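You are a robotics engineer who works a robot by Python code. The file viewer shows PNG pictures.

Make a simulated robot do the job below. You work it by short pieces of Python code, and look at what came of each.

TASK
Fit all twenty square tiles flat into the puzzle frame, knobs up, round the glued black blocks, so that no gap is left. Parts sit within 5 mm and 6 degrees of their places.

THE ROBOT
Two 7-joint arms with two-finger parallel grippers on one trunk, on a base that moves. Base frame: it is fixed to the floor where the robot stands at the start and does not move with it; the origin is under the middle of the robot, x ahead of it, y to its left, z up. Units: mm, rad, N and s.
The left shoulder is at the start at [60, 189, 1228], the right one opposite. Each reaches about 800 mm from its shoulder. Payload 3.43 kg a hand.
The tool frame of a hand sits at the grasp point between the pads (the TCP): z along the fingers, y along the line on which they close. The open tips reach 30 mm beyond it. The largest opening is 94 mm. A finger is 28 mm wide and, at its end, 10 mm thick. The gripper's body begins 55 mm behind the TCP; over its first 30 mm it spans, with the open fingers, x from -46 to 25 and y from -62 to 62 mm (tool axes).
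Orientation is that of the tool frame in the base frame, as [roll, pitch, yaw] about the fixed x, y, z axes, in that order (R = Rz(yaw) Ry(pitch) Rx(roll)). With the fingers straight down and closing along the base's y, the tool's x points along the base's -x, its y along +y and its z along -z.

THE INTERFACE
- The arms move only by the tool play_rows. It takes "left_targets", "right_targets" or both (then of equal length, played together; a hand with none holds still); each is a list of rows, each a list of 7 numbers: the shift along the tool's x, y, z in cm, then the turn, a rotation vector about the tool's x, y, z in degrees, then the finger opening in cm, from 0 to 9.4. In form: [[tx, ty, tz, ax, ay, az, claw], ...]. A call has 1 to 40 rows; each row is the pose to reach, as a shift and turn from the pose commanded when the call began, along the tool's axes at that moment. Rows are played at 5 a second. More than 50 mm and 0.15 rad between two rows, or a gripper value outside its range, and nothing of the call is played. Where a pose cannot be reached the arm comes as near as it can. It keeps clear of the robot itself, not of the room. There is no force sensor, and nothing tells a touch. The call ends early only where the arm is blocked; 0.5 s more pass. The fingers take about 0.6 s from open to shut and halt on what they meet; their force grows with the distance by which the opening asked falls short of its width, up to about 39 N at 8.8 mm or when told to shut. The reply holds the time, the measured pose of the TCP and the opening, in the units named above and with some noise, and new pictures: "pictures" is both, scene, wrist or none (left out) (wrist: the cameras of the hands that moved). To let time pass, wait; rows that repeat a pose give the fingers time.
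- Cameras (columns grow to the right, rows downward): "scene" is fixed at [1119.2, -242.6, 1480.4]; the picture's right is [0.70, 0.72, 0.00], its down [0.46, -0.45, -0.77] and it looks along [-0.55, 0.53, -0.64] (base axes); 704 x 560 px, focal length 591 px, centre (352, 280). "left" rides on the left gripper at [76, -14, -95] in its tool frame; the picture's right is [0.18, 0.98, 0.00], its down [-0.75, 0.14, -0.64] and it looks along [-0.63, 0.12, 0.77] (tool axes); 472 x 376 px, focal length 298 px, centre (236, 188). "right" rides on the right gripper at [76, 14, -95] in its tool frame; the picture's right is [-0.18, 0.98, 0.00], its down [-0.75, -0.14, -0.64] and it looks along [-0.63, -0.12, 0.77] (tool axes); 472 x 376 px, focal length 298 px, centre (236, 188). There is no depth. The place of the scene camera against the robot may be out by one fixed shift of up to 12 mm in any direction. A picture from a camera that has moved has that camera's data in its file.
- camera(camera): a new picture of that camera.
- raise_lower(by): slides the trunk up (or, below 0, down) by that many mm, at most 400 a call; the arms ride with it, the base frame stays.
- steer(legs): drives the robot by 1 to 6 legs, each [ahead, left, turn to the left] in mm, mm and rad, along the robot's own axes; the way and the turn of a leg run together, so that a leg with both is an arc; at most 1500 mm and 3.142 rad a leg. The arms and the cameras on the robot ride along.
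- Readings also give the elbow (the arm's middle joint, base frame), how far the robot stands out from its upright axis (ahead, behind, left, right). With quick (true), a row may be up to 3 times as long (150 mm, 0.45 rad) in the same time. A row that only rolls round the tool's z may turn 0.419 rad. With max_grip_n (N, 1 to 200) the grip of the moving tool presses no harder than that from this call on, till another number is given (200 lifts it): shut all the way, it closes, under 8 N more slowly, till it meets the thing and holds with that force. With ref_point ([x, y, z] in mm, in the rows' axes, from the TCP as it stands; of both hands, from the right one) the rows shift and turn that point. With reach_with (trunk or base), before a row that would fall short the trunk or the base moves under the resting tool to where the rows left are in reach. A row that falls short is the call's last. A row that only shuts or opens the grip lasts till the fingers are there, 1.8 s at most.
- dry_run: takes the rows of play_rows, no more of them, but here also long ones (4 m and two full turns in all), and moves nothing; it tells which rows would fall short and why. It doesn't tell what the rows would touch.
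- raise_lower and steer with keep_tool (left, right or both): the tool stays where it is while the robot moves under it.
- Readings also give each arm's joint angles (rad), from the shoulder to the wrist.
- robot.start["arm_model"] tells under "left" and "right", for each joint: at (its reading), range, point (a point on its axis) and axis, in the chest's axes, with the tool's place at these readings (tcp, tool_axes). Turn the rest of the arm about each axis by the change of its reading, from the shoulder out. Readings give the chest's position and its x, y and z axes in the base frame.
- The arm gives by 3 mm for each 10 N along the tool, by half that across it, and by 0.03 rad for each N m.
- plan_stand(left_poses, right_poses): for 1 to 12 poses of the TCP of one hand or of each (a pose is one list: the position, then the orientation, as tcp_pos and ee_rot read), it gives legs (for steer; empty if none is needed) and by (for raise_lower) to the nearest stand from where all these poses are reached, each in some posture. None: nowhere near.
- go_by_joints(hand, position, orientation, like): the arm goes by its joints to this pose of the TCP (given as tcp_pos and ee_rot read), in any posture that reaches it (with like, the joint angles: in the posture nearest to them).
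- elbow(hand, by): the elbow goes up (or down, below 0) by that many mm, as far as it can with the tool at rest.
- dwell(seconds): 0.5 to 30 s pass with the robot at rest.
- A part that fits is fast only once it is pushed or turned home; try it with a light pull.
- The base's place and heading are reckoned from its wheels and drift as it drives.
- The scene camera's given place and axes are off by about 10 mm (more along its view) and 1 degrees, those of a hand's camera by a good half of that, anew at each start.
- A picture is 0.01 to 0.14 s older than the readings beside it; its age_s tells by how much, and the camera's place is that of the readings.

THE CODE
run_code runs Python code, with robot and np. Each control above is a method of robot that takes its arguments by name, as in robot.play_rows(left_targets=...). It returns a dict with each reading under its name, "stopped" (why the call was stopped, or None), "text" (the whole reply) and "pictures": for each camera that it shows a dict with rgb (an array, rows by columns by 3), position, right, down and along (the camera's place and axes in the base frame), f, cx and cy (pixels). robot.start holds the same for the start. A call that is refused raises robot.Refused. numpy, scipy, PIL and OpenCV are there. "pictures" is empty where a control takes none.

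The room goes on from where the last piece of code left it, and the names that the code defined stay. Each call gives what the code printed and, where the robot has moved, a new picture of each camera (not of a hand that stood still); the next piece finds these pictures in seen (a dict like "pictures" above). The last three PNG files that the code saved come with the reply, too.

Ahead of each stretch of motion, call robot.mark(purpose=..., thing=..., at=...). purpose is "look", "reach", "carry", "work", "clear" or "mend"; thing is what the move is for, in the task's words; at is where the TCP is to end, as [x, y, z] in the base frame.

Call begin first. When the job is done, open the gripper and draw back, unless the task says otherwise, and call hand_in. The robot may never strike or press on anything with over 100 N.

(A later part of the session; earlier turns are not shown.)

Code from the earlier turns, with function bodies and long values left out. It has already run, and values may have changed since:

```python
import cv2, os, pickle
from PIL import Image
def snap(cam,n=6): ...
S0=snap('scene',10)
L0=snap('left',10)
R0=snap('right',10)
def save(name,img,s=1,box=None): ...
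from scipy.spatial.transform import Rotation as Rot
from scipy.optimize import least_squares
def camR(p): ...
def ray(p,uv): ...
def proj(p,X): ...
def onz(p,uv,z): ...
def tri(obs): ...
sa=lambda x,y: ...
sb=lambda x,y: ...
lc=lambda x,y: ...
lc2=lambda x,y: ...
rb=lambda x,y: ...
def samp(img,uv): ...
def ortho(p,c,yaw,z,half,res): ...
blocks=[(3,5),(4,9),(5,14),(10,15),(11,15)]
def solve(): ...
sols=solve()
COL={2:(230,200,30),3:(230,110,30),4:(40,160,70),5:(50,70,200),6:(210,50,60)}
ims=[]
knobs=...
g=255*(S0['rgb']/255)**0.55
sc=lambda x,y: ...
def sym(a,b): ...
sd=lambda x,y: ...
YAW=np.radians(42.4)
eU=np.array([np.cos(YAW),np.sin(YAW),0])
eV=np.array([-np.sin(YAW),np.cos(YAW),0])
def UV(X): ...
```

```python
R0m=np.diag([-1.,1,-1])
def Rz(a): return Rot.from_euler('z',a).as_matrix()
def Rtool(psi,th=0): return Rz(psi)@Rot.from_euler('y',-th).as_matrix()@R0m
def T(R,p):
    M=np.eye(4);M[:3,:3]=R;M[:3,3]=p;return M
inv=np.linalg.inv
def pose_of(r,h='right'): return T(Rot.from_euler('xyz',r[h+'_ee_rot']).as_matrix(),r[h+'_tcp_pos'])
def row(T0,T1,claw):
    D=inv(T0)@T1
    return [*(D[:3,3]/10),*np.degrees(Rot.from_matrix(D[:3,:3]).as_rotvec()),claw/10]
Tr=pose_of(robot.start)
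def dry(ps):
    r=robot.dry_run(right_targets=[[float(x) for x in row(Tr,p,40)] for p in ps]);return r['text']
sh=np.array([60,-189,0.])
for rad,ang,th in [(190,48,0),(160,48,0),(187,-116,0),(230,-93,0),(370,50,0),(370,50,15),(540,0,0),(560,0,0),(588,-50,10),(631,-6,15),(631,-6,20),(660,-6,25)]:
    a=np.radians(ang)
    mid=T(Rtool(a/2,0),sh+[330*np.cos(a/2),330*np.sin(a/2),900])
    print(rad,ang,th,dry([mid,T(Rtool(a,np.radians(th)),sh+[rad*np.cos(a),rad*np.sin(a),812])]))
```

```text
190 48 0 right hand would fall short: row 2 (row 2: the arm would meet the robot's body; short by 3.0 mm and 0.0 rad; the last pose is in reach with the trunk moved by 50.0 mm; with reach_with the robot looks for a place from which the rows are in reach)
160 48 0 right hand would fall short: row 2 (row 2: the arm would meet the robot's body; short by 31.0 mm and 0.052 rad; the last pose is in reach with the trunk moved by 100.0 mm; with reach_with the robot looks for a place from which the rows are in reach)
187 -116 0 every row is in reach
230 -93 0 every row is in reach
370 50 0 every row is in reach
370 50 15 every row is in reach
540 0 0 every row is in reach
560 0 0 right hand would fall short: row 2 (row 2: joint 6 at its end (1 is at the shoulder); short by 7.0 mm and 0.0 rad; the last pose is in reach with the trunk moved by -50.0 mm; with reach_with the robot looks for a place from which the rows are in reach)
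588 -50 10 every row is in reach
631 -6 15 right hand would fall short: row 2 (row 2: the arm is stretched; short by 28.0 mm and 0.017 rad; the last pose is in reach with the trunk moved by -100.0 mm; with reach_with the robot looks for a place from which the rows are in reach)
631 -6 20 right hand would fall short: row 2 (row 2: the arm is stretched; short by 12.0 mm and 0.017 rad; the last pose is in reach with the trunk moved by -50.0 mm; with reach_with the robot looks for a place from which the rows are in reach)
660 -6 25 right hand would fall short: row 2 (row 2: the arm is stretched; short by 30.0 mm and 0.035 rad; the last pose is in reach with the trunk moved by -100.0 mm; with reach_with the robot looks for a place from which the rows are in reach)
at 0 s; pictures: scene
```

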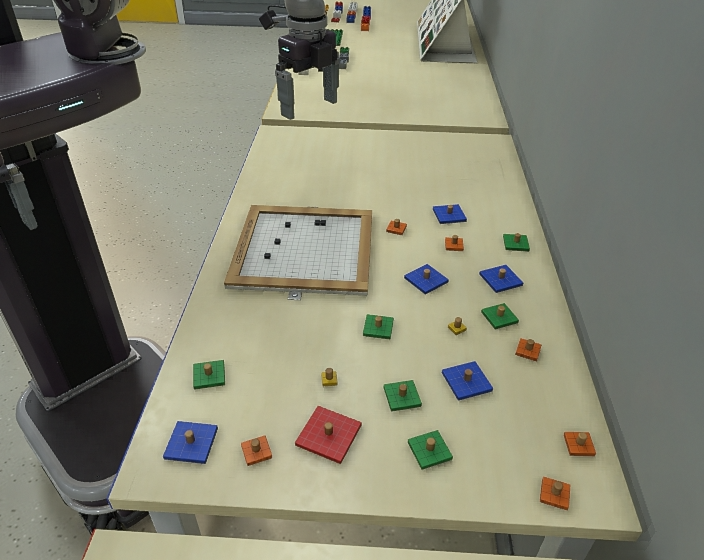

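```python
def W(u,v,z=0): return u*eU+v*eV+np.array([0,0,z])
def leg_to(cur,goal):
    dth=goal[2]-cur[2]; d=Rz(-cur[2])[:2,:2]@(np.array(goal[:2])-np.array(cur[:2]))
    if abs(dth)<1e-6: return [float(d[0]),float(d[1]),0.]
    V=np.array([[np.sin(dth),-(1-np.cos(dth))],[1-np.cos(dth),np.sin(dth)]])/dth
    a=np.linalg.solve(V,d);return [float(a[0]),float(a[1]),float(dth)]
HD=YAW+np.radians(40)
cA=W(200,-260)-Rz(HD)@sh
lg=leg_to(robot.start['robot x, y, heading'],[cA[0],cA[1],HD]);print(cA,UV(cA),lg)
robot.mark(purpose='reach',thing='square tiles',at=[float(x) for x in cA+Rz(HD)@[321,-138,1038]])
r=robot.steer(legs=[lg]);print(r['text'])
last=r
S1=r['pictures']['scene']
R1=snap('right',1)
save('a.png',R1['rgb'],2.5)
```

```text
[127.73 -91.61   0.  ] [  32.55 -153.78] [37.55392998657497, -165.6538958469669, 1.4381513036433275]
clock: 3.9
left_tcp_pos: [-253.2, 293.5, 1057.5]
left_ee_rot: [-3.14, -0.003, -1.721]
left_finger_gap: 93.9
left_joint angles: [0.75, 0.326, 0.41, 1.838, 0.0, 0.567, -0.75]
left_elbow: [-156.3, 150.2, 1474.0]
right_tcp_pos: [309.9, 206.7, 1037.9]
right_ee_rot: [-3.139, -0.001, -1.721]
right_finger_gap: 94.2
right_joint angles: [-0.194, 0.185, 0.45, 2.201, -0.003, 0.307, 0.195]
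right_elbow: [314.4, 91.3, 1492.1]
trunk travel left (down, up): [-800.0, 190.0]
robot x, y, heading: [125.6, -86.5, 1.421]
stands out: [378.0, 263.0, 495.0, 265.0]
chest position: [125.4, -89.2, 1228.2]
chest axes: [[0.1518, 0.9884, -0.0012], [-0.9884, 0.1518, -0.0008], [-0.0006, 0.0013, 1.0]]
at 4 s; pictures: scene, right, left, a.png
```

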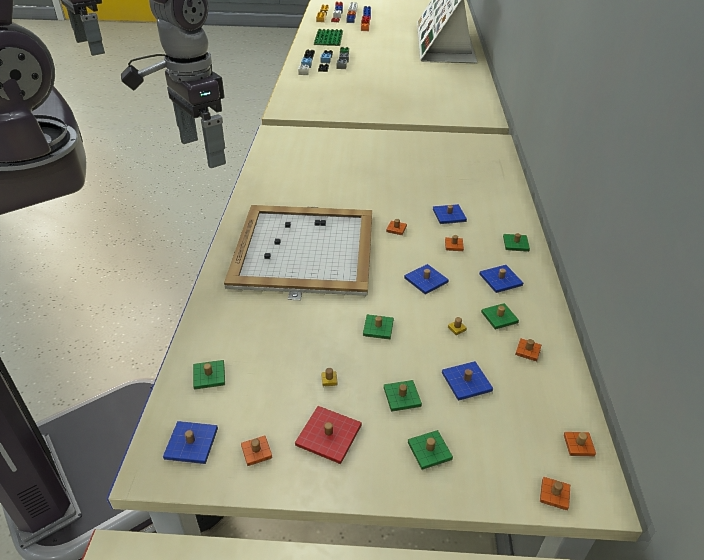

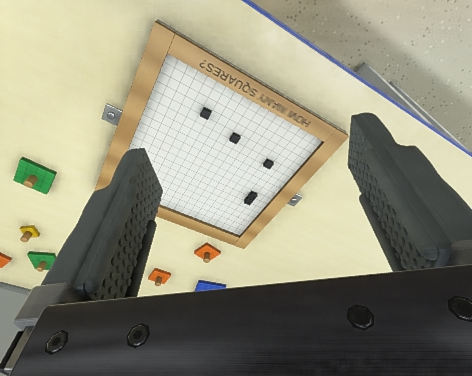

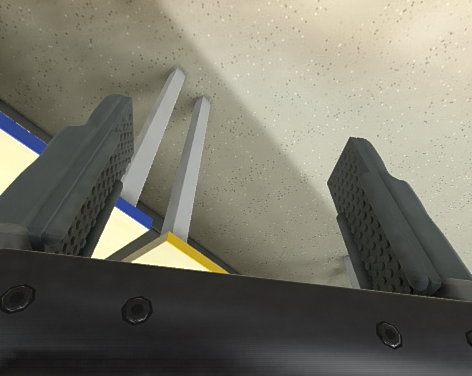

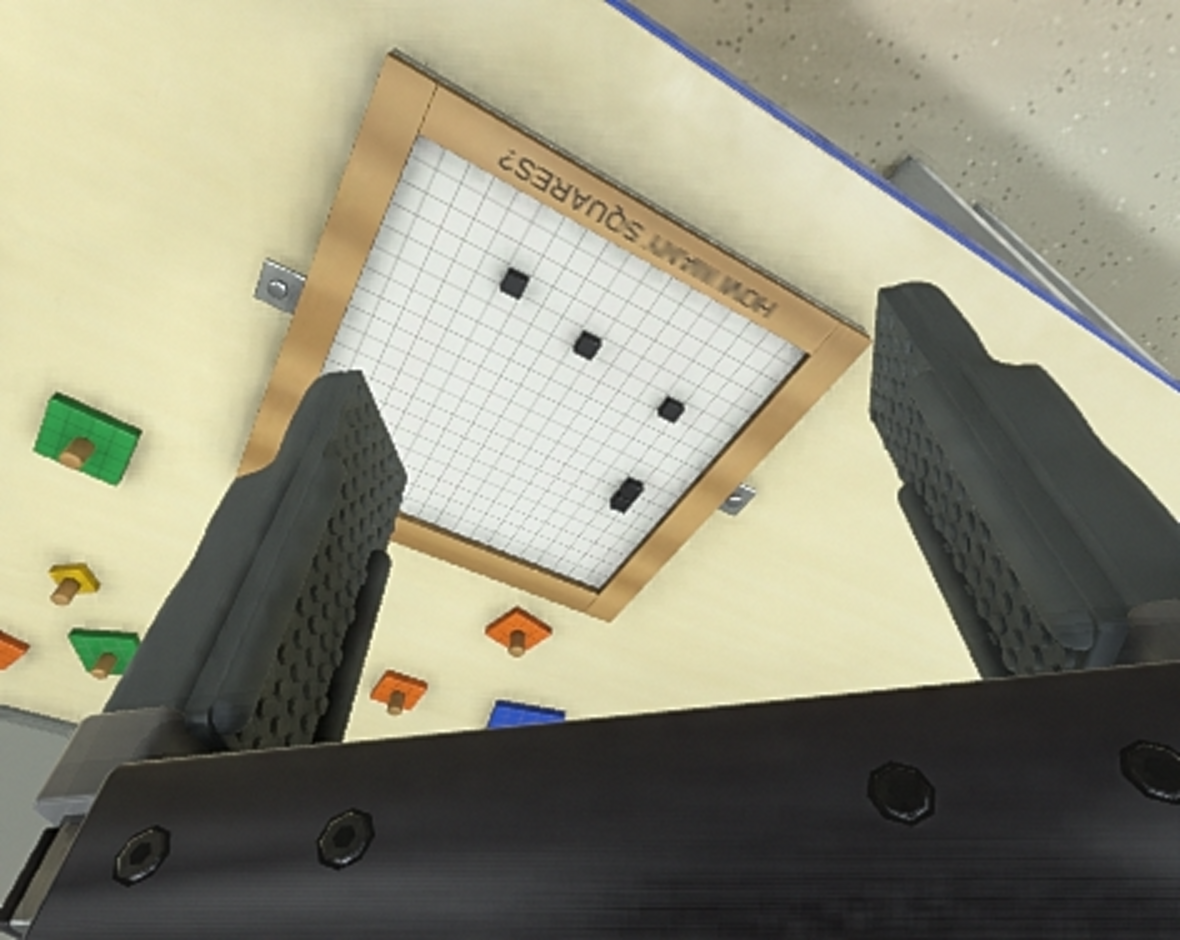

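```python
PITCH=12.0
def camT(p): return T(camR(p),np.array(p['position'],float))
def se3(x): return T(Rot.from_rotvec(x[3:6]).as_matrix(),x[:3])
def log3(M): return np.r_[M[:3,3],Rot.from_matrix(M[:3,:3]).as_rotvec()]
def xf(M,X): return np.asarray(X,float)@M[:3,:3].T+M[:3,3]
def Kof(p): return (p['f'],p['cx'],p['cy'],0.)
def pj(K,Xc):
    x=Xc[...,:2]/Xc[...,2:3]
    if K[3]: x=x*(1+K[3]*(x**2).sum(-1,keepdims=True))
    return x*K[0]+np.array(K[1:3])
def lum(img): return img.astype(np.float32)@np.array([.299,.587,.114],np.float32)
def grid_pts(fr=(0.3,0.5,0.7)):
    X=[];D=[]
    for i in range(1,18):
        for j in range(18):
            for f in fr:
                X.append([i,j+f,0]);D.append([0,1,0]);X.append([j+f,i,0]);D.append([1,0,0])
    return np.array(X,float)*PITCH,np.array(D,float)
def normals(K,M,X,D):
    u=pj(K,xf(M,X));t=pj(K,xf(M,X+0.2*D))-u;t/=np.linalg.norm(t,axis=1,keepdims=True)
    return u,t,np.stack([-t[:,1],t[:,0]],1)
def find_lines(img,K,M,X,D,rng=3.,along=1.):
    h,w=img.shape[:2];Y=lum(img)
    u,t,n=normals(K,M,X,D)
    s=np.arange(-rng-2,rng+2.01,0.25)
    pr=np.mean([samp(Y,u[:,None]+s[None,:,None]*n[:,None]+a*t[:,None]) for a in np.linspace(-along,along,5)],0)
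    from scipy.ndimage import gaussian_filter1d as g1
    pr=g1(pr,1.6,axis=1)
    k=6
    resp=np.minimum(pr[:,:-2*k],pr[:,2*k:])*0.5+0.25*(pr[:,:-2*k]+pr[:,2*k:])-pr[:,k:-k]
    r2=0.5*(pr[:,:-2*k]+pr[:,2*k:])-pr[:,k:-k]
    ss=s[k:-k];i=np.clip(resp.argmax(1),1,len(ss)-2);ar=np.arange(len(u))
    a,b,c=r2[ar,i-1],r2[ar,i],r2[ar,i+1]
    off=ss[i]+0.25*np.clip(0.5*(a-c)/np.minimum(a-2*b+c,-1e-6),-1,1)
    q=u+off[:,None]*n
    c1=samp(img,q+2*n);c2=samp(img,q-2*n)
    white=lambda c:(c.min(1)>125)&(c.max(1)-c.min(1)<28)
    ok=(resp[ar,i]>5)&white(c1)&white(c2)&(np.abs(off)<rng)&(q[:,0]>3)&(q[:,0]<w-3)&(q[:,1]>3)&(q[:,1]<h-3)&(xf(M,X)[:,2]>20)
    return X[ok],q[ok],n[ok]
def fit_pose(K,M,X,q,n,fs=0.3):
    f=lambda x:((pj(K,xf(se3(x)@M,X))-q)*n).sum(1)
    r=least_squares(f,np.zeros(6),loss='soft_l1',f_scale=fs,x_scale=[1,1,1,.005,.005,.005])
    return se3(r.x)@M,r.fun
def pnp(K,X,uv):
    Km=np.array([[K[0],0,K[1]],[0,K[0],K[2]],[0,0,1.]])
    ok,rv,tv=cv2.solvePnP(np.array(X,float),np.array(uv,float),Km,None,flags=cv2.SOLVEPNP_SQPNP)
    return T(cv2.Rodrigues(rv)[0],tv.ravel())
def fit_grid(p,M,rngs=(3,2,1.2)):
    X,D=grid_pts();K=Kof(p)
    for rg in rngs:
        o=find_lines(p['rgb'],K,M,X,D,rg);M,res=fit_pose(K,M,*o)
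    return M,o,res
bc=lambda i,j:[(i+.5)*PITCH,(j+.5)*PITCH,6]
E=18*PITCH
ML=pnp(Kof(L0),[[0,0,7],[E,0,7],[E,E,7],bc(3,5),bc(4,9),bc(10,15)],[lc(72,168),lc(610,703),lc(1133,417),lc(356,177),lc(516,114),lc(892,205)])
ML,oL,res=fit_grid(L0,ML);print(len(res),res.std())
MR=pnp(Kof(R1),[[0,0,7],[0,E,7],[E,E,7],bc(3,5),bc(4,9),bc(5,14)],np.array([(418,134),(810,354),(600,594),(513,285),(587,347),(671,411)])/2.5)
MR,oR,res=fit_grid(R1,MR);print(len(res),res.std())
MS=pnp(Kof(S0),[[0,0,7],[E,0,7],[E,E,7],[0,E,7]],[sa(168,565),sa(990,604),sa(1025,145),sa(310,114)])
MS,oS,res=fit_grid(S0,MS,(1.5,1.2,1.));print(len(res),res.std())
for p,M in [(L0,ML),(R1,MR),(S0,MS)]:
    F=camT(p)@M;print(F[:3,3],Rot.from_matrix(F[:3,:3]).as_euler('xyz',degrees=True),inv(M)[:3,3])
for p,M,(X,q,n) in [(L0,ML,oL),(R1,MR,oR)]:
    f=lambda x:((pj((x[6],236,188,x[7]),xf(se3(x)@M,X))-q)*n).sum(1)
    r=least_squares(f,np.r_[np.zeros(6),298.3,1e-4],loss='soft_l1',f_scale=.3,x_scale=[1,1,1,.005,.005,.005,1,.01]);print(r.x[6],r.x[7]*100,r.fun.std())
def draw(p,segs=None,pts=None,s=3,box=None,name='a.png'):
    img=np.clip(p['rgb'],0,255).astype(np.float32);o=np.zeros(2)
    if box is not None:
        box=[max(0,int(b)) for b in box];img=img[box[1]:box[3],box[0]:box[2]];o=np.array(box[:2])
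    im=np.clip(cv2.resize(img,None,fx=s,fy=s,interpolation=cv2.INTER_CUBIC),0,255).astype(np.uint8)
    cvt=lambda u:tuple(int(v) for v in np.clip(np.round(((np.asarray(u)-o)*s-0.5)*16),-1e6,1e6))
    for a,b,c in (segs or []): cv2.line(im,cvt(a),cvt(b),c,1,cv2.LINE_AA,4)
    for P,c in (pts or []):
        for u in P: cv2.circle(im,cvt(u),20,c,-1,cv2.LINE_AA,4)
    Image.fromarray(im).save(name)
draw(R1,pts=[(oR[1],(255,0,0))],s=4.5,box=(90,10,360,260))
```

```text
1413 0.10390471672328118
1583 0.09092368613576081
1258 0.1948223480957749
[376.22 200.24 792.4 ] [ 0.43 -0.15 42.59] [ 52.71 252.11 356.5 ]
[384.15 197.26 792.14] [ 0.13 -0.07 40.67] [-117.47   17.89  341.66]
[371.74 189.83 779.33] [-0.34  0.78 42.64] [ 247.37 -828.56  699.64]
298.4286660083493 -0.12616090001897703 0.10273760569476825
298.9330489874481 -0.7459544066527795 0.08865895960280641
at 4 s; pictures: a.png
```

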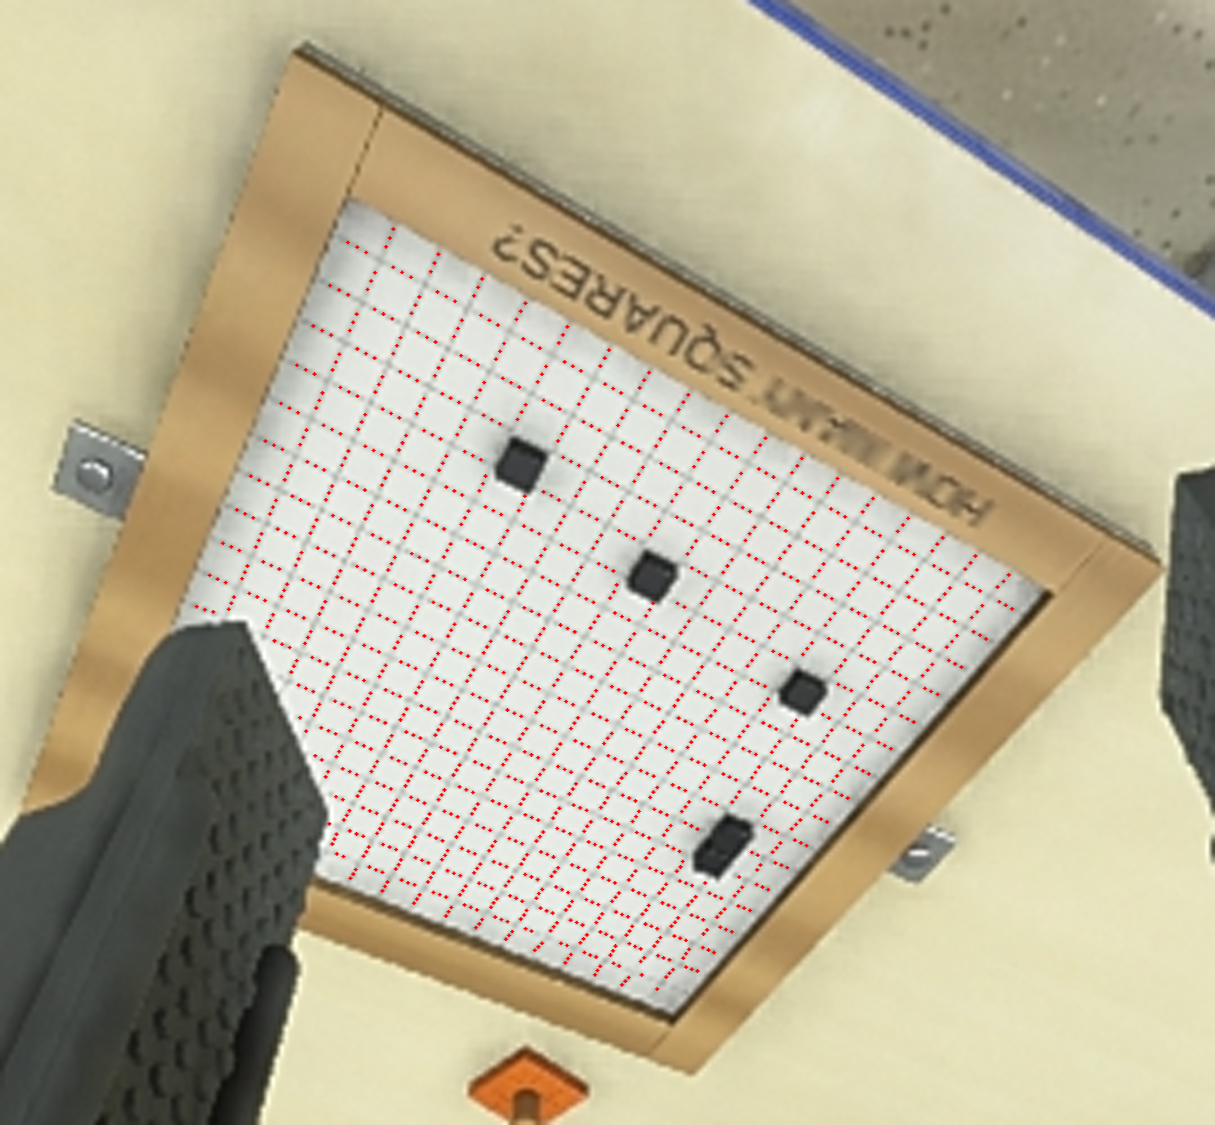

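```python
from scipy.ndimage import gaussian_filter1d as g1
from scipy.optimize import minimize
SZ={'y':2,'o':3,'g':4,'b':5,'r':6}
def iscol(c,k):
    c=np.asarray(c,np.float32);sh_=c.shape[:-1]
    hsv=cv2.cvtColor(np.clip(c,0,255).reshape(-1,1,3)/255.,cv2.COLOR_RGB2HSV).reshape(*sh_,3)
    H,S,V=hsv[...,0],hsv[...,1],hsv[...,2]
    if k=='g': return (H>105)&(H<165)&(S>.42)&(V>.1)
    if k=='b': return (H>210)&(H<250)&(S>.42)&(V>.1)
    if k=='r': return ((H>340)|(H<7))&(S>.5)&(V>.15)
    if k=='o': return (H>7)&(H<29)&(S>.68)&(V>.2)
    if k=='y': return (H>40)&(H<60)&(S>.62)&(V>.2)
    if k=='w': return (S<.14)&(V>.5)
    if k=='wood': return (H>22)&(H<45)&(S>.28)&(S<.66)&(V>.2)
G=dict(t=7.,c=1.2,zt=-6.,hk=18.,rk=6.)
def tileT(x): return T(Rz(x[2]),[x[0],x[1],G['zt']])
def corners(n,g=None):
    g=g or G;a=(n*PITCH-g['c'])/2
    return np.array([[sx*a,sy*a,z] for z in (0,g['t']) for sx,sy in [(1,1),(-1,1),(-1,-1),(1,-1)]])
def coarse(p,MF,k,xy,yaws=range(0,90,15)):
    K=Kof(p);m=iscol(p['rgb'],k).astype(np.float32);n=SZ[k]
    g=np.linspace(-1,1,25);a=(n*PITCH-G['c'])/2
    u=pj(K,xf(MF@tileT([*xy,0]),corners(n)*[1.9,1.9,1]));x0,y0=np.maximum(u.min(0).astype(int)-3,0);x1,y1=u.max(0).astype(int)+4
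    mm=m[y0:y1,x0:x1];yy,xx=np.mgrid[:mm.shape[0],:mm.shape[1]];P=np.stack([xx+x0+.5,yy+y0+.5],-1)
    def cost(x):
        h=cv2.convexHull(pj(K,xf(MF@tileT([x[0],x[1],x[2]/30]),corners(n))).astype(np.float32))[:,0].astype(float)
        e=np.roll(h,-1,0)-h;nn=np.stack([e[:,1],-e[:,0]],1);nn/=np.linalg.norm(nn,axis=1,keepdims=True)+1e-9
        if (nn[0]@(h.mean(0)-h[0]))>0: nn=-nn
        d=(P@nn.T-(h*nn).sum(1)).max(-1);ins=np.clip(0.5-d/1.5,0,1)
        return -(ins*(mm-0.35)).sum()
    best=min((minimize(cost,[xy[0],xy[1],np.radians(y)*30],method='Nelder-Mead',options=dict(xatol=.05,fatol=.05,initial_simplex=np.array([xy[0],xy[1],np.radians(y)*30])+np.vstack([np.zeros(3),np.eye(3)*4]))) for y in yaws),key=lambda r:r.fun)
    return np.array([best.x[0],best.x[1],(best.x[2]/30+np.pi/4)%(np.pi/2)-np.pi/4])
def back(K,M,uv,z):
    Mi=inv(M);d=Mi[:3,:3]@np.array([(uv[0]-K[1])/K[0],(uv[1]-K[2])/K[0],1]);return Mi[:3,3]+d*(z-Mi[2,3])/d[2]
# knob tops in frame coords
def triF(obs):
    A=np.zeros((3,3));b=np.zeros(3)
    for K,M,uv in obs:
        Mi=inv(M);d=Mi[:3,:3]@np.array([(uv[0]-K[1])/K[0],(uv[1]-K[2])/K[0],1]);d/=np.linalg.norm(d);Q=np.eye(3)-np.outer(d,d);A+=Q;b+=Q@Mi[:3,3]
    X=np.linalg.solve(A,b);return X,[np.round(pj(K,xf(M,X))-uv,1) for K,M,uv in obs]
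KS,KH=Kof(S0),Kof(R1)
print(triF([(KS,MS,sb(772,104)),(KH,ML,lc2(990,537)),(KH,MR,np.array([517,648])/2.5)]))
print(triF([(KS,MS,sb(724,360)),(KH,ML,lc2(414,759)),(KH,MR,np.array([71,462])/2.5)]))
tiles={k:coarse(S0,MS,k[0],back(KS,MS,sb(*v),19)[:2],(0,30,60)) for k,v in knobs.items()}
for k,v in tiles.items(): print(k,v[:2],np.degrees(v[2]).round(1))
def boxsegs(K,M,n,col=(255,255,255)):
    u=pj(K,xf(M,corners(n)));return [(u[i],u[j],col) for i,j in [(0,1),(1,2),(2,3),(3,0),(4,5),(5,6),(6,7),(7,4),(0,4),(1,5),(2,6),(3,7)]]
draw(S0,segs=sum([boxsegs(KS,MS@tileT(v),SZ[k[0]]) for k,v in tiles.items()],[]),s=3,box=(150,190,620,520))
```

```text
(array([289.78, 191.61,  13.7 ]), [array([-0.5,  0.8]), array([0.3, 0.2]), array([0.1, 0.8])])
(array([ 260.01, -104.58,   14.8 ]), [array([ 0.2, -0.2]), array([-0.1, -0.1]), array([-0. , -0.2])])
b1 [405.01 251.22] 12.4
o1 [291.47 188.11] -12.2
o2 [407.23 139.99] -5.6
g1 [533.05 157.23] -2.5
b2 [346.81  27.43] 40.5
b3 [486.75  39.1 ] 24.9
g2 [470.74 -64.5 ] 23.9
y1 [ 393.97 -100.15] 35.2
g3 [ 260.77 -106.81] -5.3
o3 [ 506.63 -143.4 ] -21.6
g4 [   0.83 -231.35] 15.8
y2 [ 187.78 -228.55] 6.1
b4 [ 400.04 -215.32] 22.0
g5 [ 299.49 -252.1 ] 14.5
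b5 [   5.28 -354.49] -3.0
o4 [ 100.69 -362.63] 19.3
r1 [ 195.35 -326.77] -20.6
g6 [ 337.17 -344.33] 23.4
o5 [ 547.48 -321.5 ] 1.0
o6 [ 497.44 -400.46] -17.0
at 4 s; pictures: a.png
```

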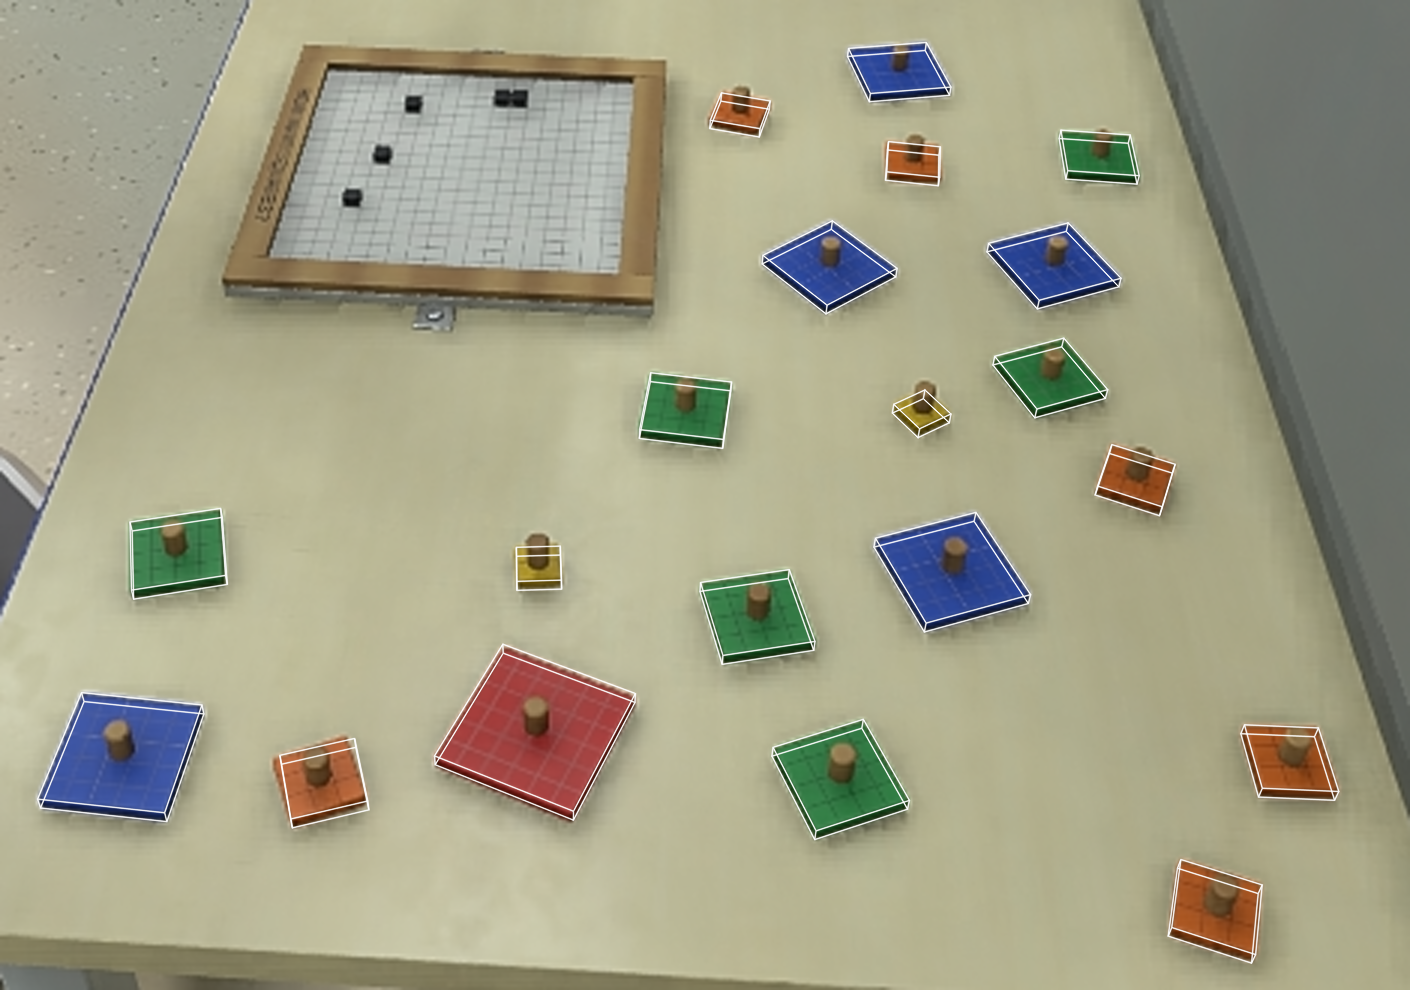

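```python
sol=sols[0]
def slot(k): i,j,s=sol[k];return np.array([(i+s/2)*PITCH,(j+s/2)*PITCH])
def level(M): return T(Rz(np.arctan2(M[1,0],M[0,0])),M[:3,3])
B=level(camT(R1)@MR)
mounts=[inv(pose_of(robot.start))@camT(R0),inv(pose_of(last))@camT(R1)]
print([log3(m) for m in mounts])
MOUNT=T(Rot.from_matrix([m[:3,:3] for m in mounts]).mean().as_matrix(),np.mean([m[:3,3] for m in mounts],0))
def ang(R):
    y=R[:,1];psi=np.arctan2(-y[0],y[1]);h=np.array([np.cos(psi),np.sin(psi),0]);return psi,np.arctan2(R[:,2]@h,-R[2,2])
wrap=lambda a:(a+np.pi)%(2*np.pi)-np.pi
def curve(P,rad=30):
    P=[np.array(p,float) for p in P];out=[P[0]]
    for k in range(1,len(P)-1):
        a,b,c=P[k-1],P[k],P[k+1];la,lb=np.linalg.norm(a-b),np.linalg.norm(c-b)
        if la<1e-6 or lb<1e-6: continue
        r_=rad if np.isscalar(rad) else rad[k-1]
        ra,rb_=(r_,r_) if np.isscalar(r_) else r_
        p0=b+(a-b)/la*min(ra,la*(0.5 if k>1 else 1));p1=b+(c-b)/lb*min(rb_,lb*(0.5 if k<len(P)-2 else 1))
        for t in np.linspace(0,1,15): out.append((1-t)**2*p0+2*t*(1-t)*b+t*t*p1)
    out.append(P[-1]);out=np.array(out);s=np.r_[0,np.cumsum(np.linalg.norm(np.diff(out,axis=0),axis=1))]
    return out,s
def plan(T0,mid,T1,rad=30,vmax=46,acc=14,rot=(0.08,0.92)):
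    pts,s=curve([T0[:3,3],*mid,T1[:3,3]],rad);L=s[-1]
    dr=Rot.from_matrix(T0[:3,:3].T@T1[:3,:3]).as_rotvec()
    for n in range(1,41):
        k=np.arange(1,n+1);st=np.minimum(np.minimum(k*acc,(n+0.6-k)*acc),vmax)
        if st.sum()<L: continue
        ss=np.cumsum(st)/st.sum();w=np.clip((ss-rot[0])/(rot[1]-rot[0]),0,1);w=0.5*w+0.5*w*w*(3-2*w)
        if np.diff(np.r_[0,w]).max()*np.linalg.norm(dr)<0.14: break
    return [T(T0[:3,:3]@Rot.from_rotvec(dr*wi).as_matrix(),[np.interp(si*L,s,pts[:,c]) for c in range(3)]) for si,wi in zip(ss,w)]
LOG=[]
def play(T0,poses,claws,check=True,**kw):
    global last,cur
    if np.isscalar(claws): claws=[claws]*len(poses)
    rows=[[float(x) for x in row(T0,p,c)] for p,c in zip(poses,claws)]
    if check:
        t=robot.dry_run(right_targets=rows)['text']
        if 'every row is in reach' not in t: raise RuntimeError(t)
    last=robot.play_rows(right_targets=rows,**kw)
    cur=snap('right',1);cur['read']=last;LOG.append(cur)
    if last['stopped']: print('STOPPED',last['stopped'],last['text'])
    e=log3(inv(poses[-1])@tool(cur))
    print('t',last['clock'],'rows',len(rows),'gap',last['right_finger_gap'],'err',e[:3],np.degrees(e[3:]))
    return cur
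def tool(p): return camT(p)@inv(MOUNT)
cur=R1;R1['read']=last;LOG.append(R1)
def yawB(): return np.arctan2(B[1,0],B[0,0])
t0=tool(cur)
t1=T(Rtool(yawB()+np.radians(-30)),xf(B,[*tiles['o4'][:2],120]))
robot.mark(purpose='reach',thing='orange tile',at=[float(x) for x in xf(B,[*tiles['o4'][:2],31])])
ps=plan(t0,[],t1)
play(t0,ps,list(np.linspace(90,32,len(ps))))
print(last['text'])
save('a.png',cur['rgb'],2.5)
```

```text
[array([ 76.28,  12.69, -93.46,  -0.51,  -0.61,   1.68]), array([ 76.51,  14.79, -95.76,  -0.5 ,  -0.61,   1.68])]
t 8.2 rows 16 gap 31.8 err [-2.79 -1.46  1.02] [-0.   -0.03 -0.11]
clock: 8.2
left_tcp_pos: [-252.4, 293.7, 1057.3]
left_ee_rot: [3.141, -0.003, -1.723]
left_finger_gap: 93.9
left_joint angles: [0.75, 0.342, 0.379, 1.857, 0.0, 0.564, -0.75]
left_elbow: [-153.3, 150.6, 1470.7]
right_tcp_pos: [699.4, -15.5, 910.7]
right_ee_rot: [-3.14, 0.001, -2.954]
right_finger_gap: 31.8
right_joint angles: [1.299, 0.733, 0.497, 1.616, -0.002, 0.293, -0.068]
right_elbow: [586.4, -31.2, 1366.6]
right joints allow a turn about the tool's z of: [2.967, -2.793]
trunk travel left (down, up): [-800.0, 190.0]
robot x, y, heading: [125.5, -86.5, 1.419]
stands out: [377.0, 263.0, 494.0, 604.0]
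chest position: [126.9, -90.8, 1227.4]
chest axes: [[0.1524, 0.9883, -0.0006], [-0.9883, 0.1524, 0.0005], [0.0006, 0.0005, 1.0]]
at 8 s; pictures: scene, right, a.png
```

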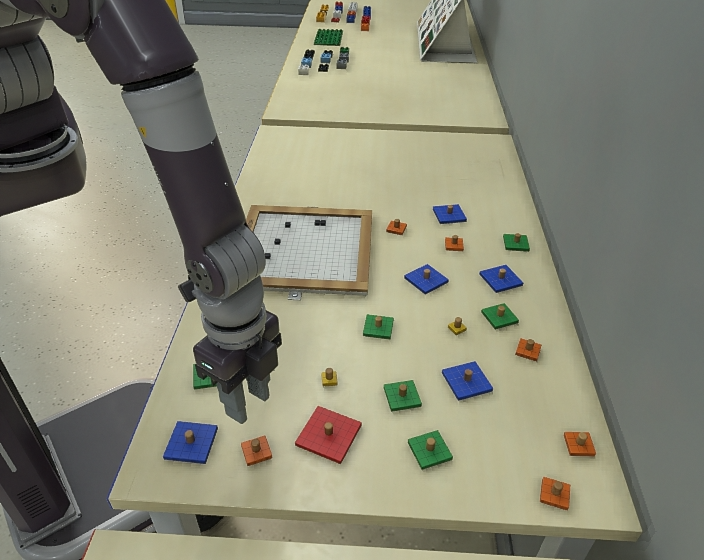

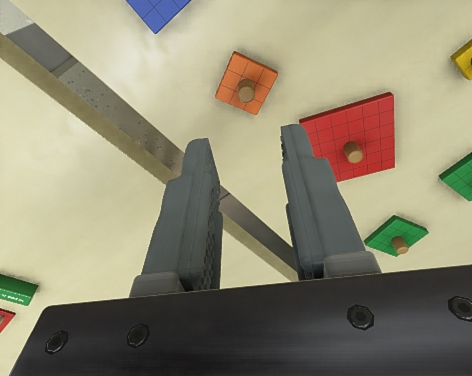

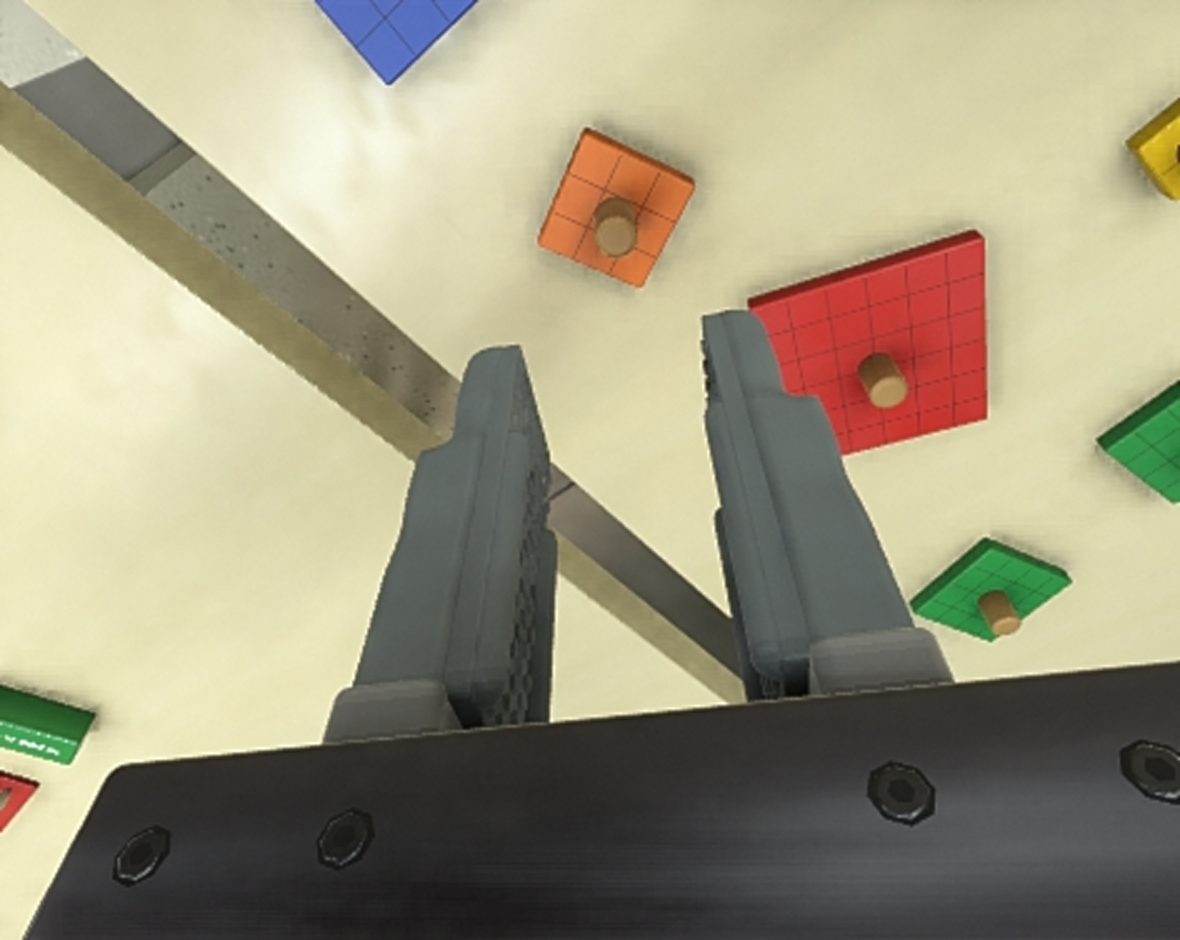

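```python
R2=cur
save('a.png',R2['rgb'],6,(200,40,410,200))
a=cv2.resize(R1['rgb'][135:215,105:185],None,fx=8,fy=8,interpolation=cv2.INTER_CUBIC);b=cv2.resize(R1['rgb'][100:180,330:410],None,fx=8,fy=8,interpolation=cv2.INTER_CUBIC)
c=cv2.resize(R2['rgb'][125:205,160:240],None,fx=8,fy=8,interpolation=cv2.INTER_CUBIC);d=cv2.resize(R2['rgb'][110:190,260:340],None,fx=8,fy=8,interpolation=cv2.INTER_CUBIC)
save('b.png',255*(np.clip(np.vstack([np.hstack([a,b]),np.hstack([c,d])]),0,255)/255)**0.7)
print(log3(inv(pose_of(last))@camT(cur)))
x=robot.camera(camera='right')['pictures']['right'];print(np.abs(x['rgb']-R2['rgb']).mean(),x['position'],R2['position'],x['age_s'])
```

```text
[ 75.45  15.82 -95.1   -0.51  -0.61   1.68]
1.3480061 [ 622.2  -13.9 1005.7] [ 622.2  -13.9 1005.7] 0.081
at 8 s; pictures: a.png, b.png
```

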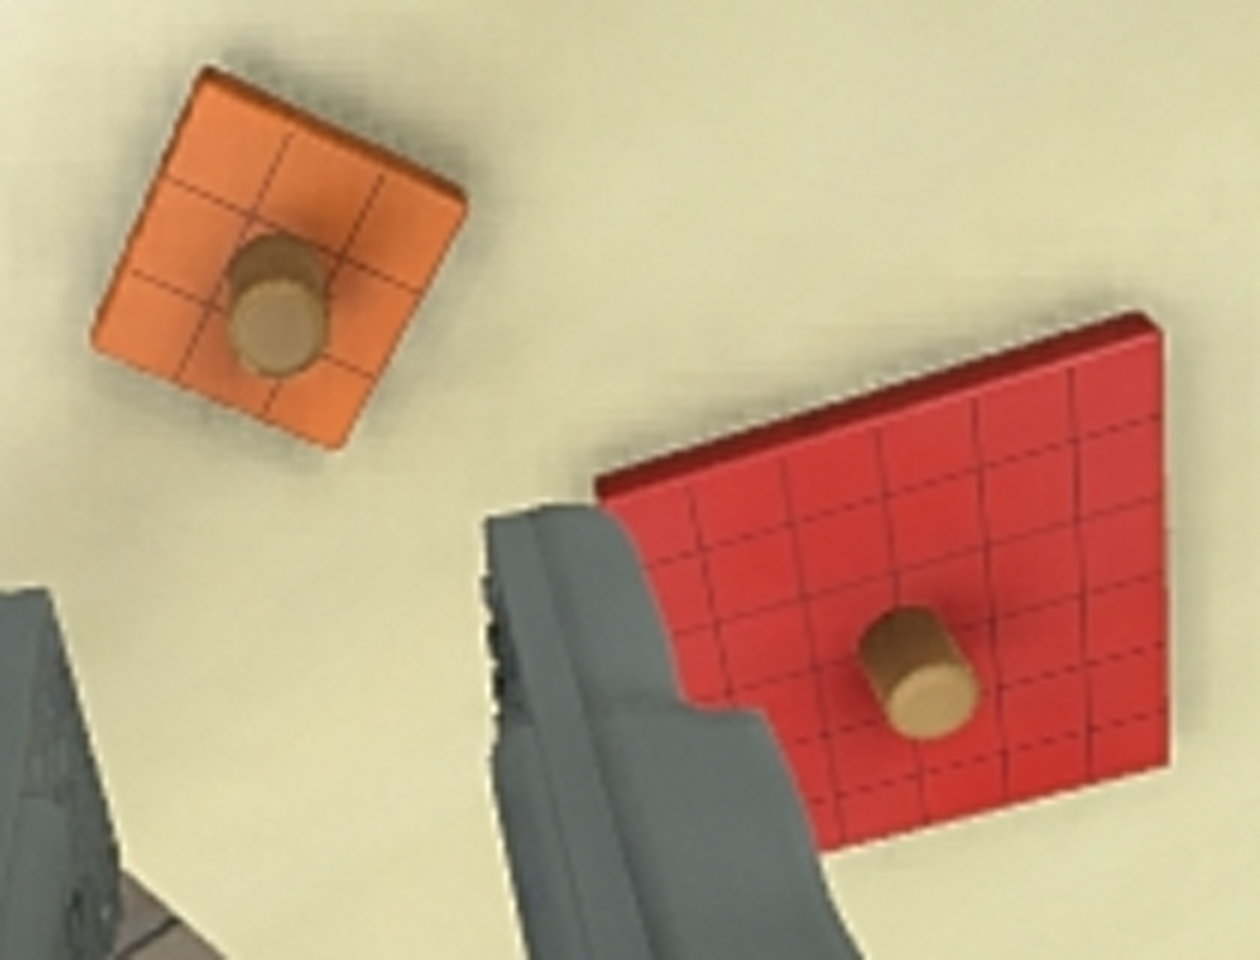

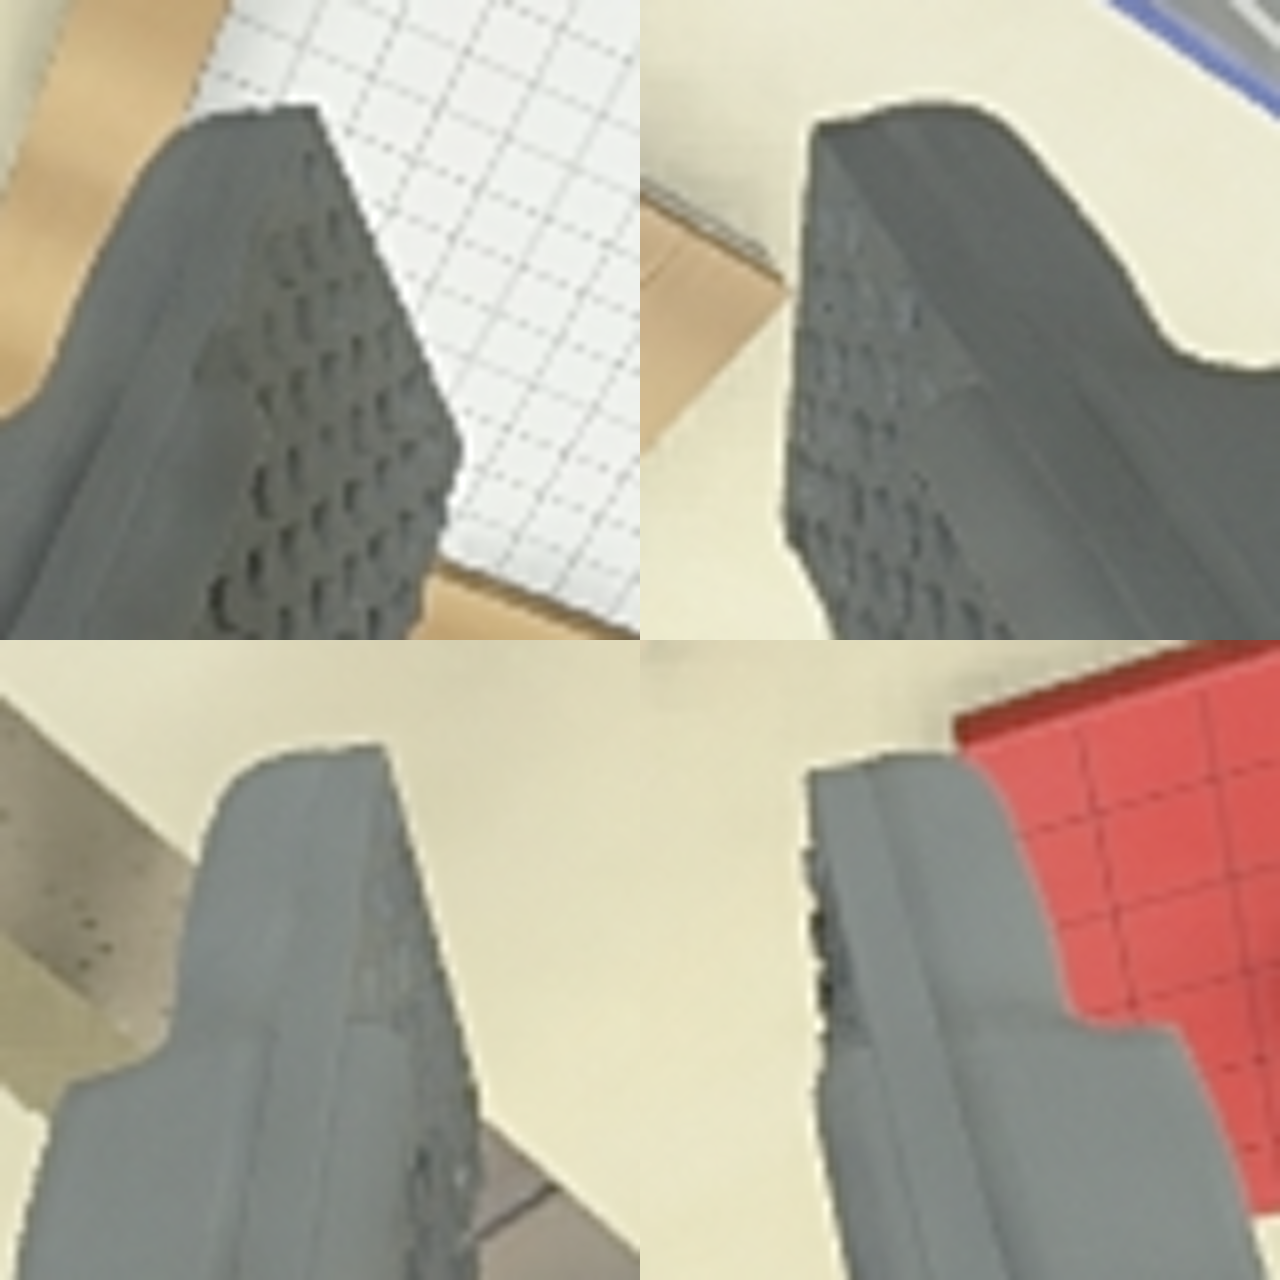

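```python
fo=[(1,-94.2,(144.75,148.1)),(-1,-94.2,(163,190.6)),(1,94.2,(351.6,115.4)),(-1,94.2,(347.9,166.9)),(1,-31.8,(208.25,138.1)),(-1,-31.8,(220.25,183.1)),(1,31.8,(280.9,126.5))]
MOUNT=T(MOUNT[:3,:3],[76,14,-95])
def fres(x):
    C=inv(MOUNT@se3(x[:6]))
    return np.concatenate([pj(KH,xf(C,[s*x[6],g/2+np.sign(g)*x[7],30]))-uv for s,g,uv in fo])
r=least_squares(lambda x:np.r_[fres(x)/0.4,x[:3]/5,x[3:6]/0.008,x[7]/1],np.r_[np.zeros(6),12,0]);print(r.x[:3],np.degrees(r.x[3:6]),r.x[6:],fres(r.x))
print('cam in tool',(MOUNT@se3(r.x[:6]))[:3,3],np.sqrt(np.diag(inv(r.jac.T@r.jac))))
DEL=se3(r.x[:6])
def prof(img,u,t,n,s,along=1.):
    return np.mean([samp(img,u[:,None]+s[None,:,None]*n[:,None]+a*t[:,None]) for a in np.linspace(-along,along,5)],0)
def inimg(q,img,m=3):
    h,w=img.shape[:2];return (q[:,0]>m)&(q[:,0]<w-m)&(q[:,1]>m)&(q[:,1]<h-m)
def peak(resp,ss,r2=None):
    r2=resp if r2 is None else r2
    i=np.clip(resp.argmax(1),1,len(ss)-2);ar=np.arange(len(resp));a,b,c=r2[ar,i-1],r2[ar,i],r2[ar,i+1]
    return ss[i]+(ss[1]-ss[0])*np.clip(0.5*(a-c)/np.minimum(a-2*b+c,-1e-6),-1,1),resp[ar,i]
SIDES=np.array([[1,0,0],[0,1,0],[-1,0,0],[0,-1,0]],float)
def isfinger(c): return (c.max(-1)-c.min(-1)<26)&(c.max(-1)<135)
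# tile features; parametric points: X = P0 + c*Pc + t*Pt
def tile_obs(img,K,M,k,rng=3.,step=2.,lines=True,crease=True):
    n=SZ[k];h=n*PITCH/2;cam=inv(M)[:3,3];out=[];Y=lum(img)
    ts=np.arange(-h+2.5,h-2.4,step)
    for N in SIDES:
        D=np.array([-N[1],N[0],0]);vis=cam@N>h
        P0=N*h+ts[:,None]*D;Pc=np.tile(-N/2,(len(ts),1));Z=np.tile([0,0,1.],(len(ts),1));DD=np.tile(D,(len(ts),1))
        wid=abs(((pj(K,xf(M,N*h+[0,0,G['t']]))-pj(K,xf(M,N*h)))*normals(K,M,(N*h)[None],D[None])[2][0]).sum())
        for typ in (['bot','cre'] if vis else ['top']):
            if typ=='cre' and (wid<3 or not crease): continue
            Pt=Z*(typ!='bot');X=P0+G['c']*Pc+G['t']*Pt
            if (xf(M,X)[:,2]<20).any(): continue
            u,t,nn=normals(K,M,X,DD);nn*=np.sign(((u-pj(K,xf(M,[0,0,G['t']])))*nn).sum(1))[:,None]
            s=np.arange(-rng-2,rng+2.01,0.25);pr=prof(img,u,t,nn,s);ss=s[8:-8]
            gr=g1(pr,1.6,axis=1,order=1)*4;gy=gr@np.array([.299,.587,.114]);gm=np.linalg.norm(gr,axis=-1)/1.7
            ins=iscol(pr[:,:-16],k);ou=iscol(pr[:,16:],k);fg=isfinger(pr[:,16:])
            if typ=='cre': r2=-gy[:,8:-8];resp=r2*(ins&~fg)
            else: r2=gm[:,8:-8];resp=r2*(ins&~ou&~fg)
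            off,v=peak(resp,ss,r2);q=u+off[:,None]*nn
            ok=(v>(4 if typ=='cre' else 10))&inimg(q,img)&(np.abs(off)<rng-.2)
            if typ=='top': # knob may hide it
                kn=pj(K,xf(M,[[0,0,z] for z in np.linspace(G['t'],G['t']+G['hk'],8)]));rr=G['rk']*K[0]/M[2,3]+2.5
                ok&=np.linalg.norm(q[:,None]-kn[None],axis=-1).min(1)>rr
            for i in np.where(ok)[0]: out.append(np.r_[P0[i],Pc[i],Pt[i],q[i],nn[i],{'bot':0,'cre':1,'top':2}[typ]])
    if lines and K[0]/M[2,3]*PITCH>9:
        P0=[];DD=[]
        for i in range(1,n):
            for j in range(n):
                for f in (.25,.42,.58,.75):
                    P0+= [[i*PITCH-h,(j+f)*PITCH-h,0],[(j+f)*PITCH-h,i*PITCH-h,0]];DD+=[[0,1,0],[1,0,0]]
        P0=np.array(P0);DD=np.array(DD,float);X=P0+[0,0,G['t']];u,t,nn=normals(K,M,X,DD)
        s=np.arange(-rng-1.5,rng+1.51,0.25);pr=prof(img,u,t,nn,s,1.5);y=g1(pr@np.array([.299,.587,.114]),1.6,axis=1)
        r2=0.5*(y[:,:-12]+y[:,12:])-y[:,6:-6];rm=np.minimum(y[:,:-12],y[:,12:])-y[:,6:-6];rp=y[:,6:-6]-np.maximum(y[:,:-12],y[:,12:])
        sg=np.where(rm.max(1)>=rp.max(1),1,-1)[:,None]
        resp=np.where(sg>0,rm,rp)*(iscol(pr[:,:-12],k)&iscol(pr[:,12:],k));off,v=peak(resp,s[6:-6],r2*sg);q=u+off[:,None]*nn
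        ok=(v>3)&inimg(q,img)&(np.abs(off)<rng-.2)
        for i in np.where(ok)[0]: out.append(np.r_[P0[i],0,0,0,0,0,1,q[i],nn[i],3])
    return np.array(out).reshape(-1,14)
def tres(o,K,M,c=None,t=None):
    X=o[:,:3]+(G['c'] if c is None else c)*o[:,3:6]+(G['t'] if t is None else t)*o[:,6:9]
    return ((pj(K,xf(M,X))-o[:,9:11])*o[:,11:13]).sum(1)
TC=[(0,255,255),(255,0,255),(255,255,255),(0,0,0)]
def opts(o): return [(o[o[:,13]==i,9:11],TC[i]) for i in range(4)]
# initial camera-from-frame for R2
M2=inv(camT(R2)@DEL)@(camT(R1)@DEL@MR)
draw(R2,segs=sum([boxsegs(KH,M2@tileT(tiles[k]),SZ[k[0]]) for k in ['o4','r1','g6','b5','y2','g5']],[]),s=2.5)
F=camT(R1)@DEL@MR;print(F[:3,3],Rot.from_matrix(F[:3,:3]).as_euler('xyz',degrees=True))
```

```text
[-5.66 -5.37 -0.14] [ 0.22  0.09 -0.74] [13.78  0.99] [-0.23 -0.42  0.42  0.4   0.13  0.44  0.02 -0.74 -0.21 -0.18  0.1   0.23 -0.18  0.25]
cam in tool [ 81.18   9.22 -91.66] [0.81 1.04 0.69 0.01 0.01 0.   0.12 0.18]
[389.26 190.44 788.99] [-0.33 -0.08 41.29]
at 8 s; pictures: a.png
```

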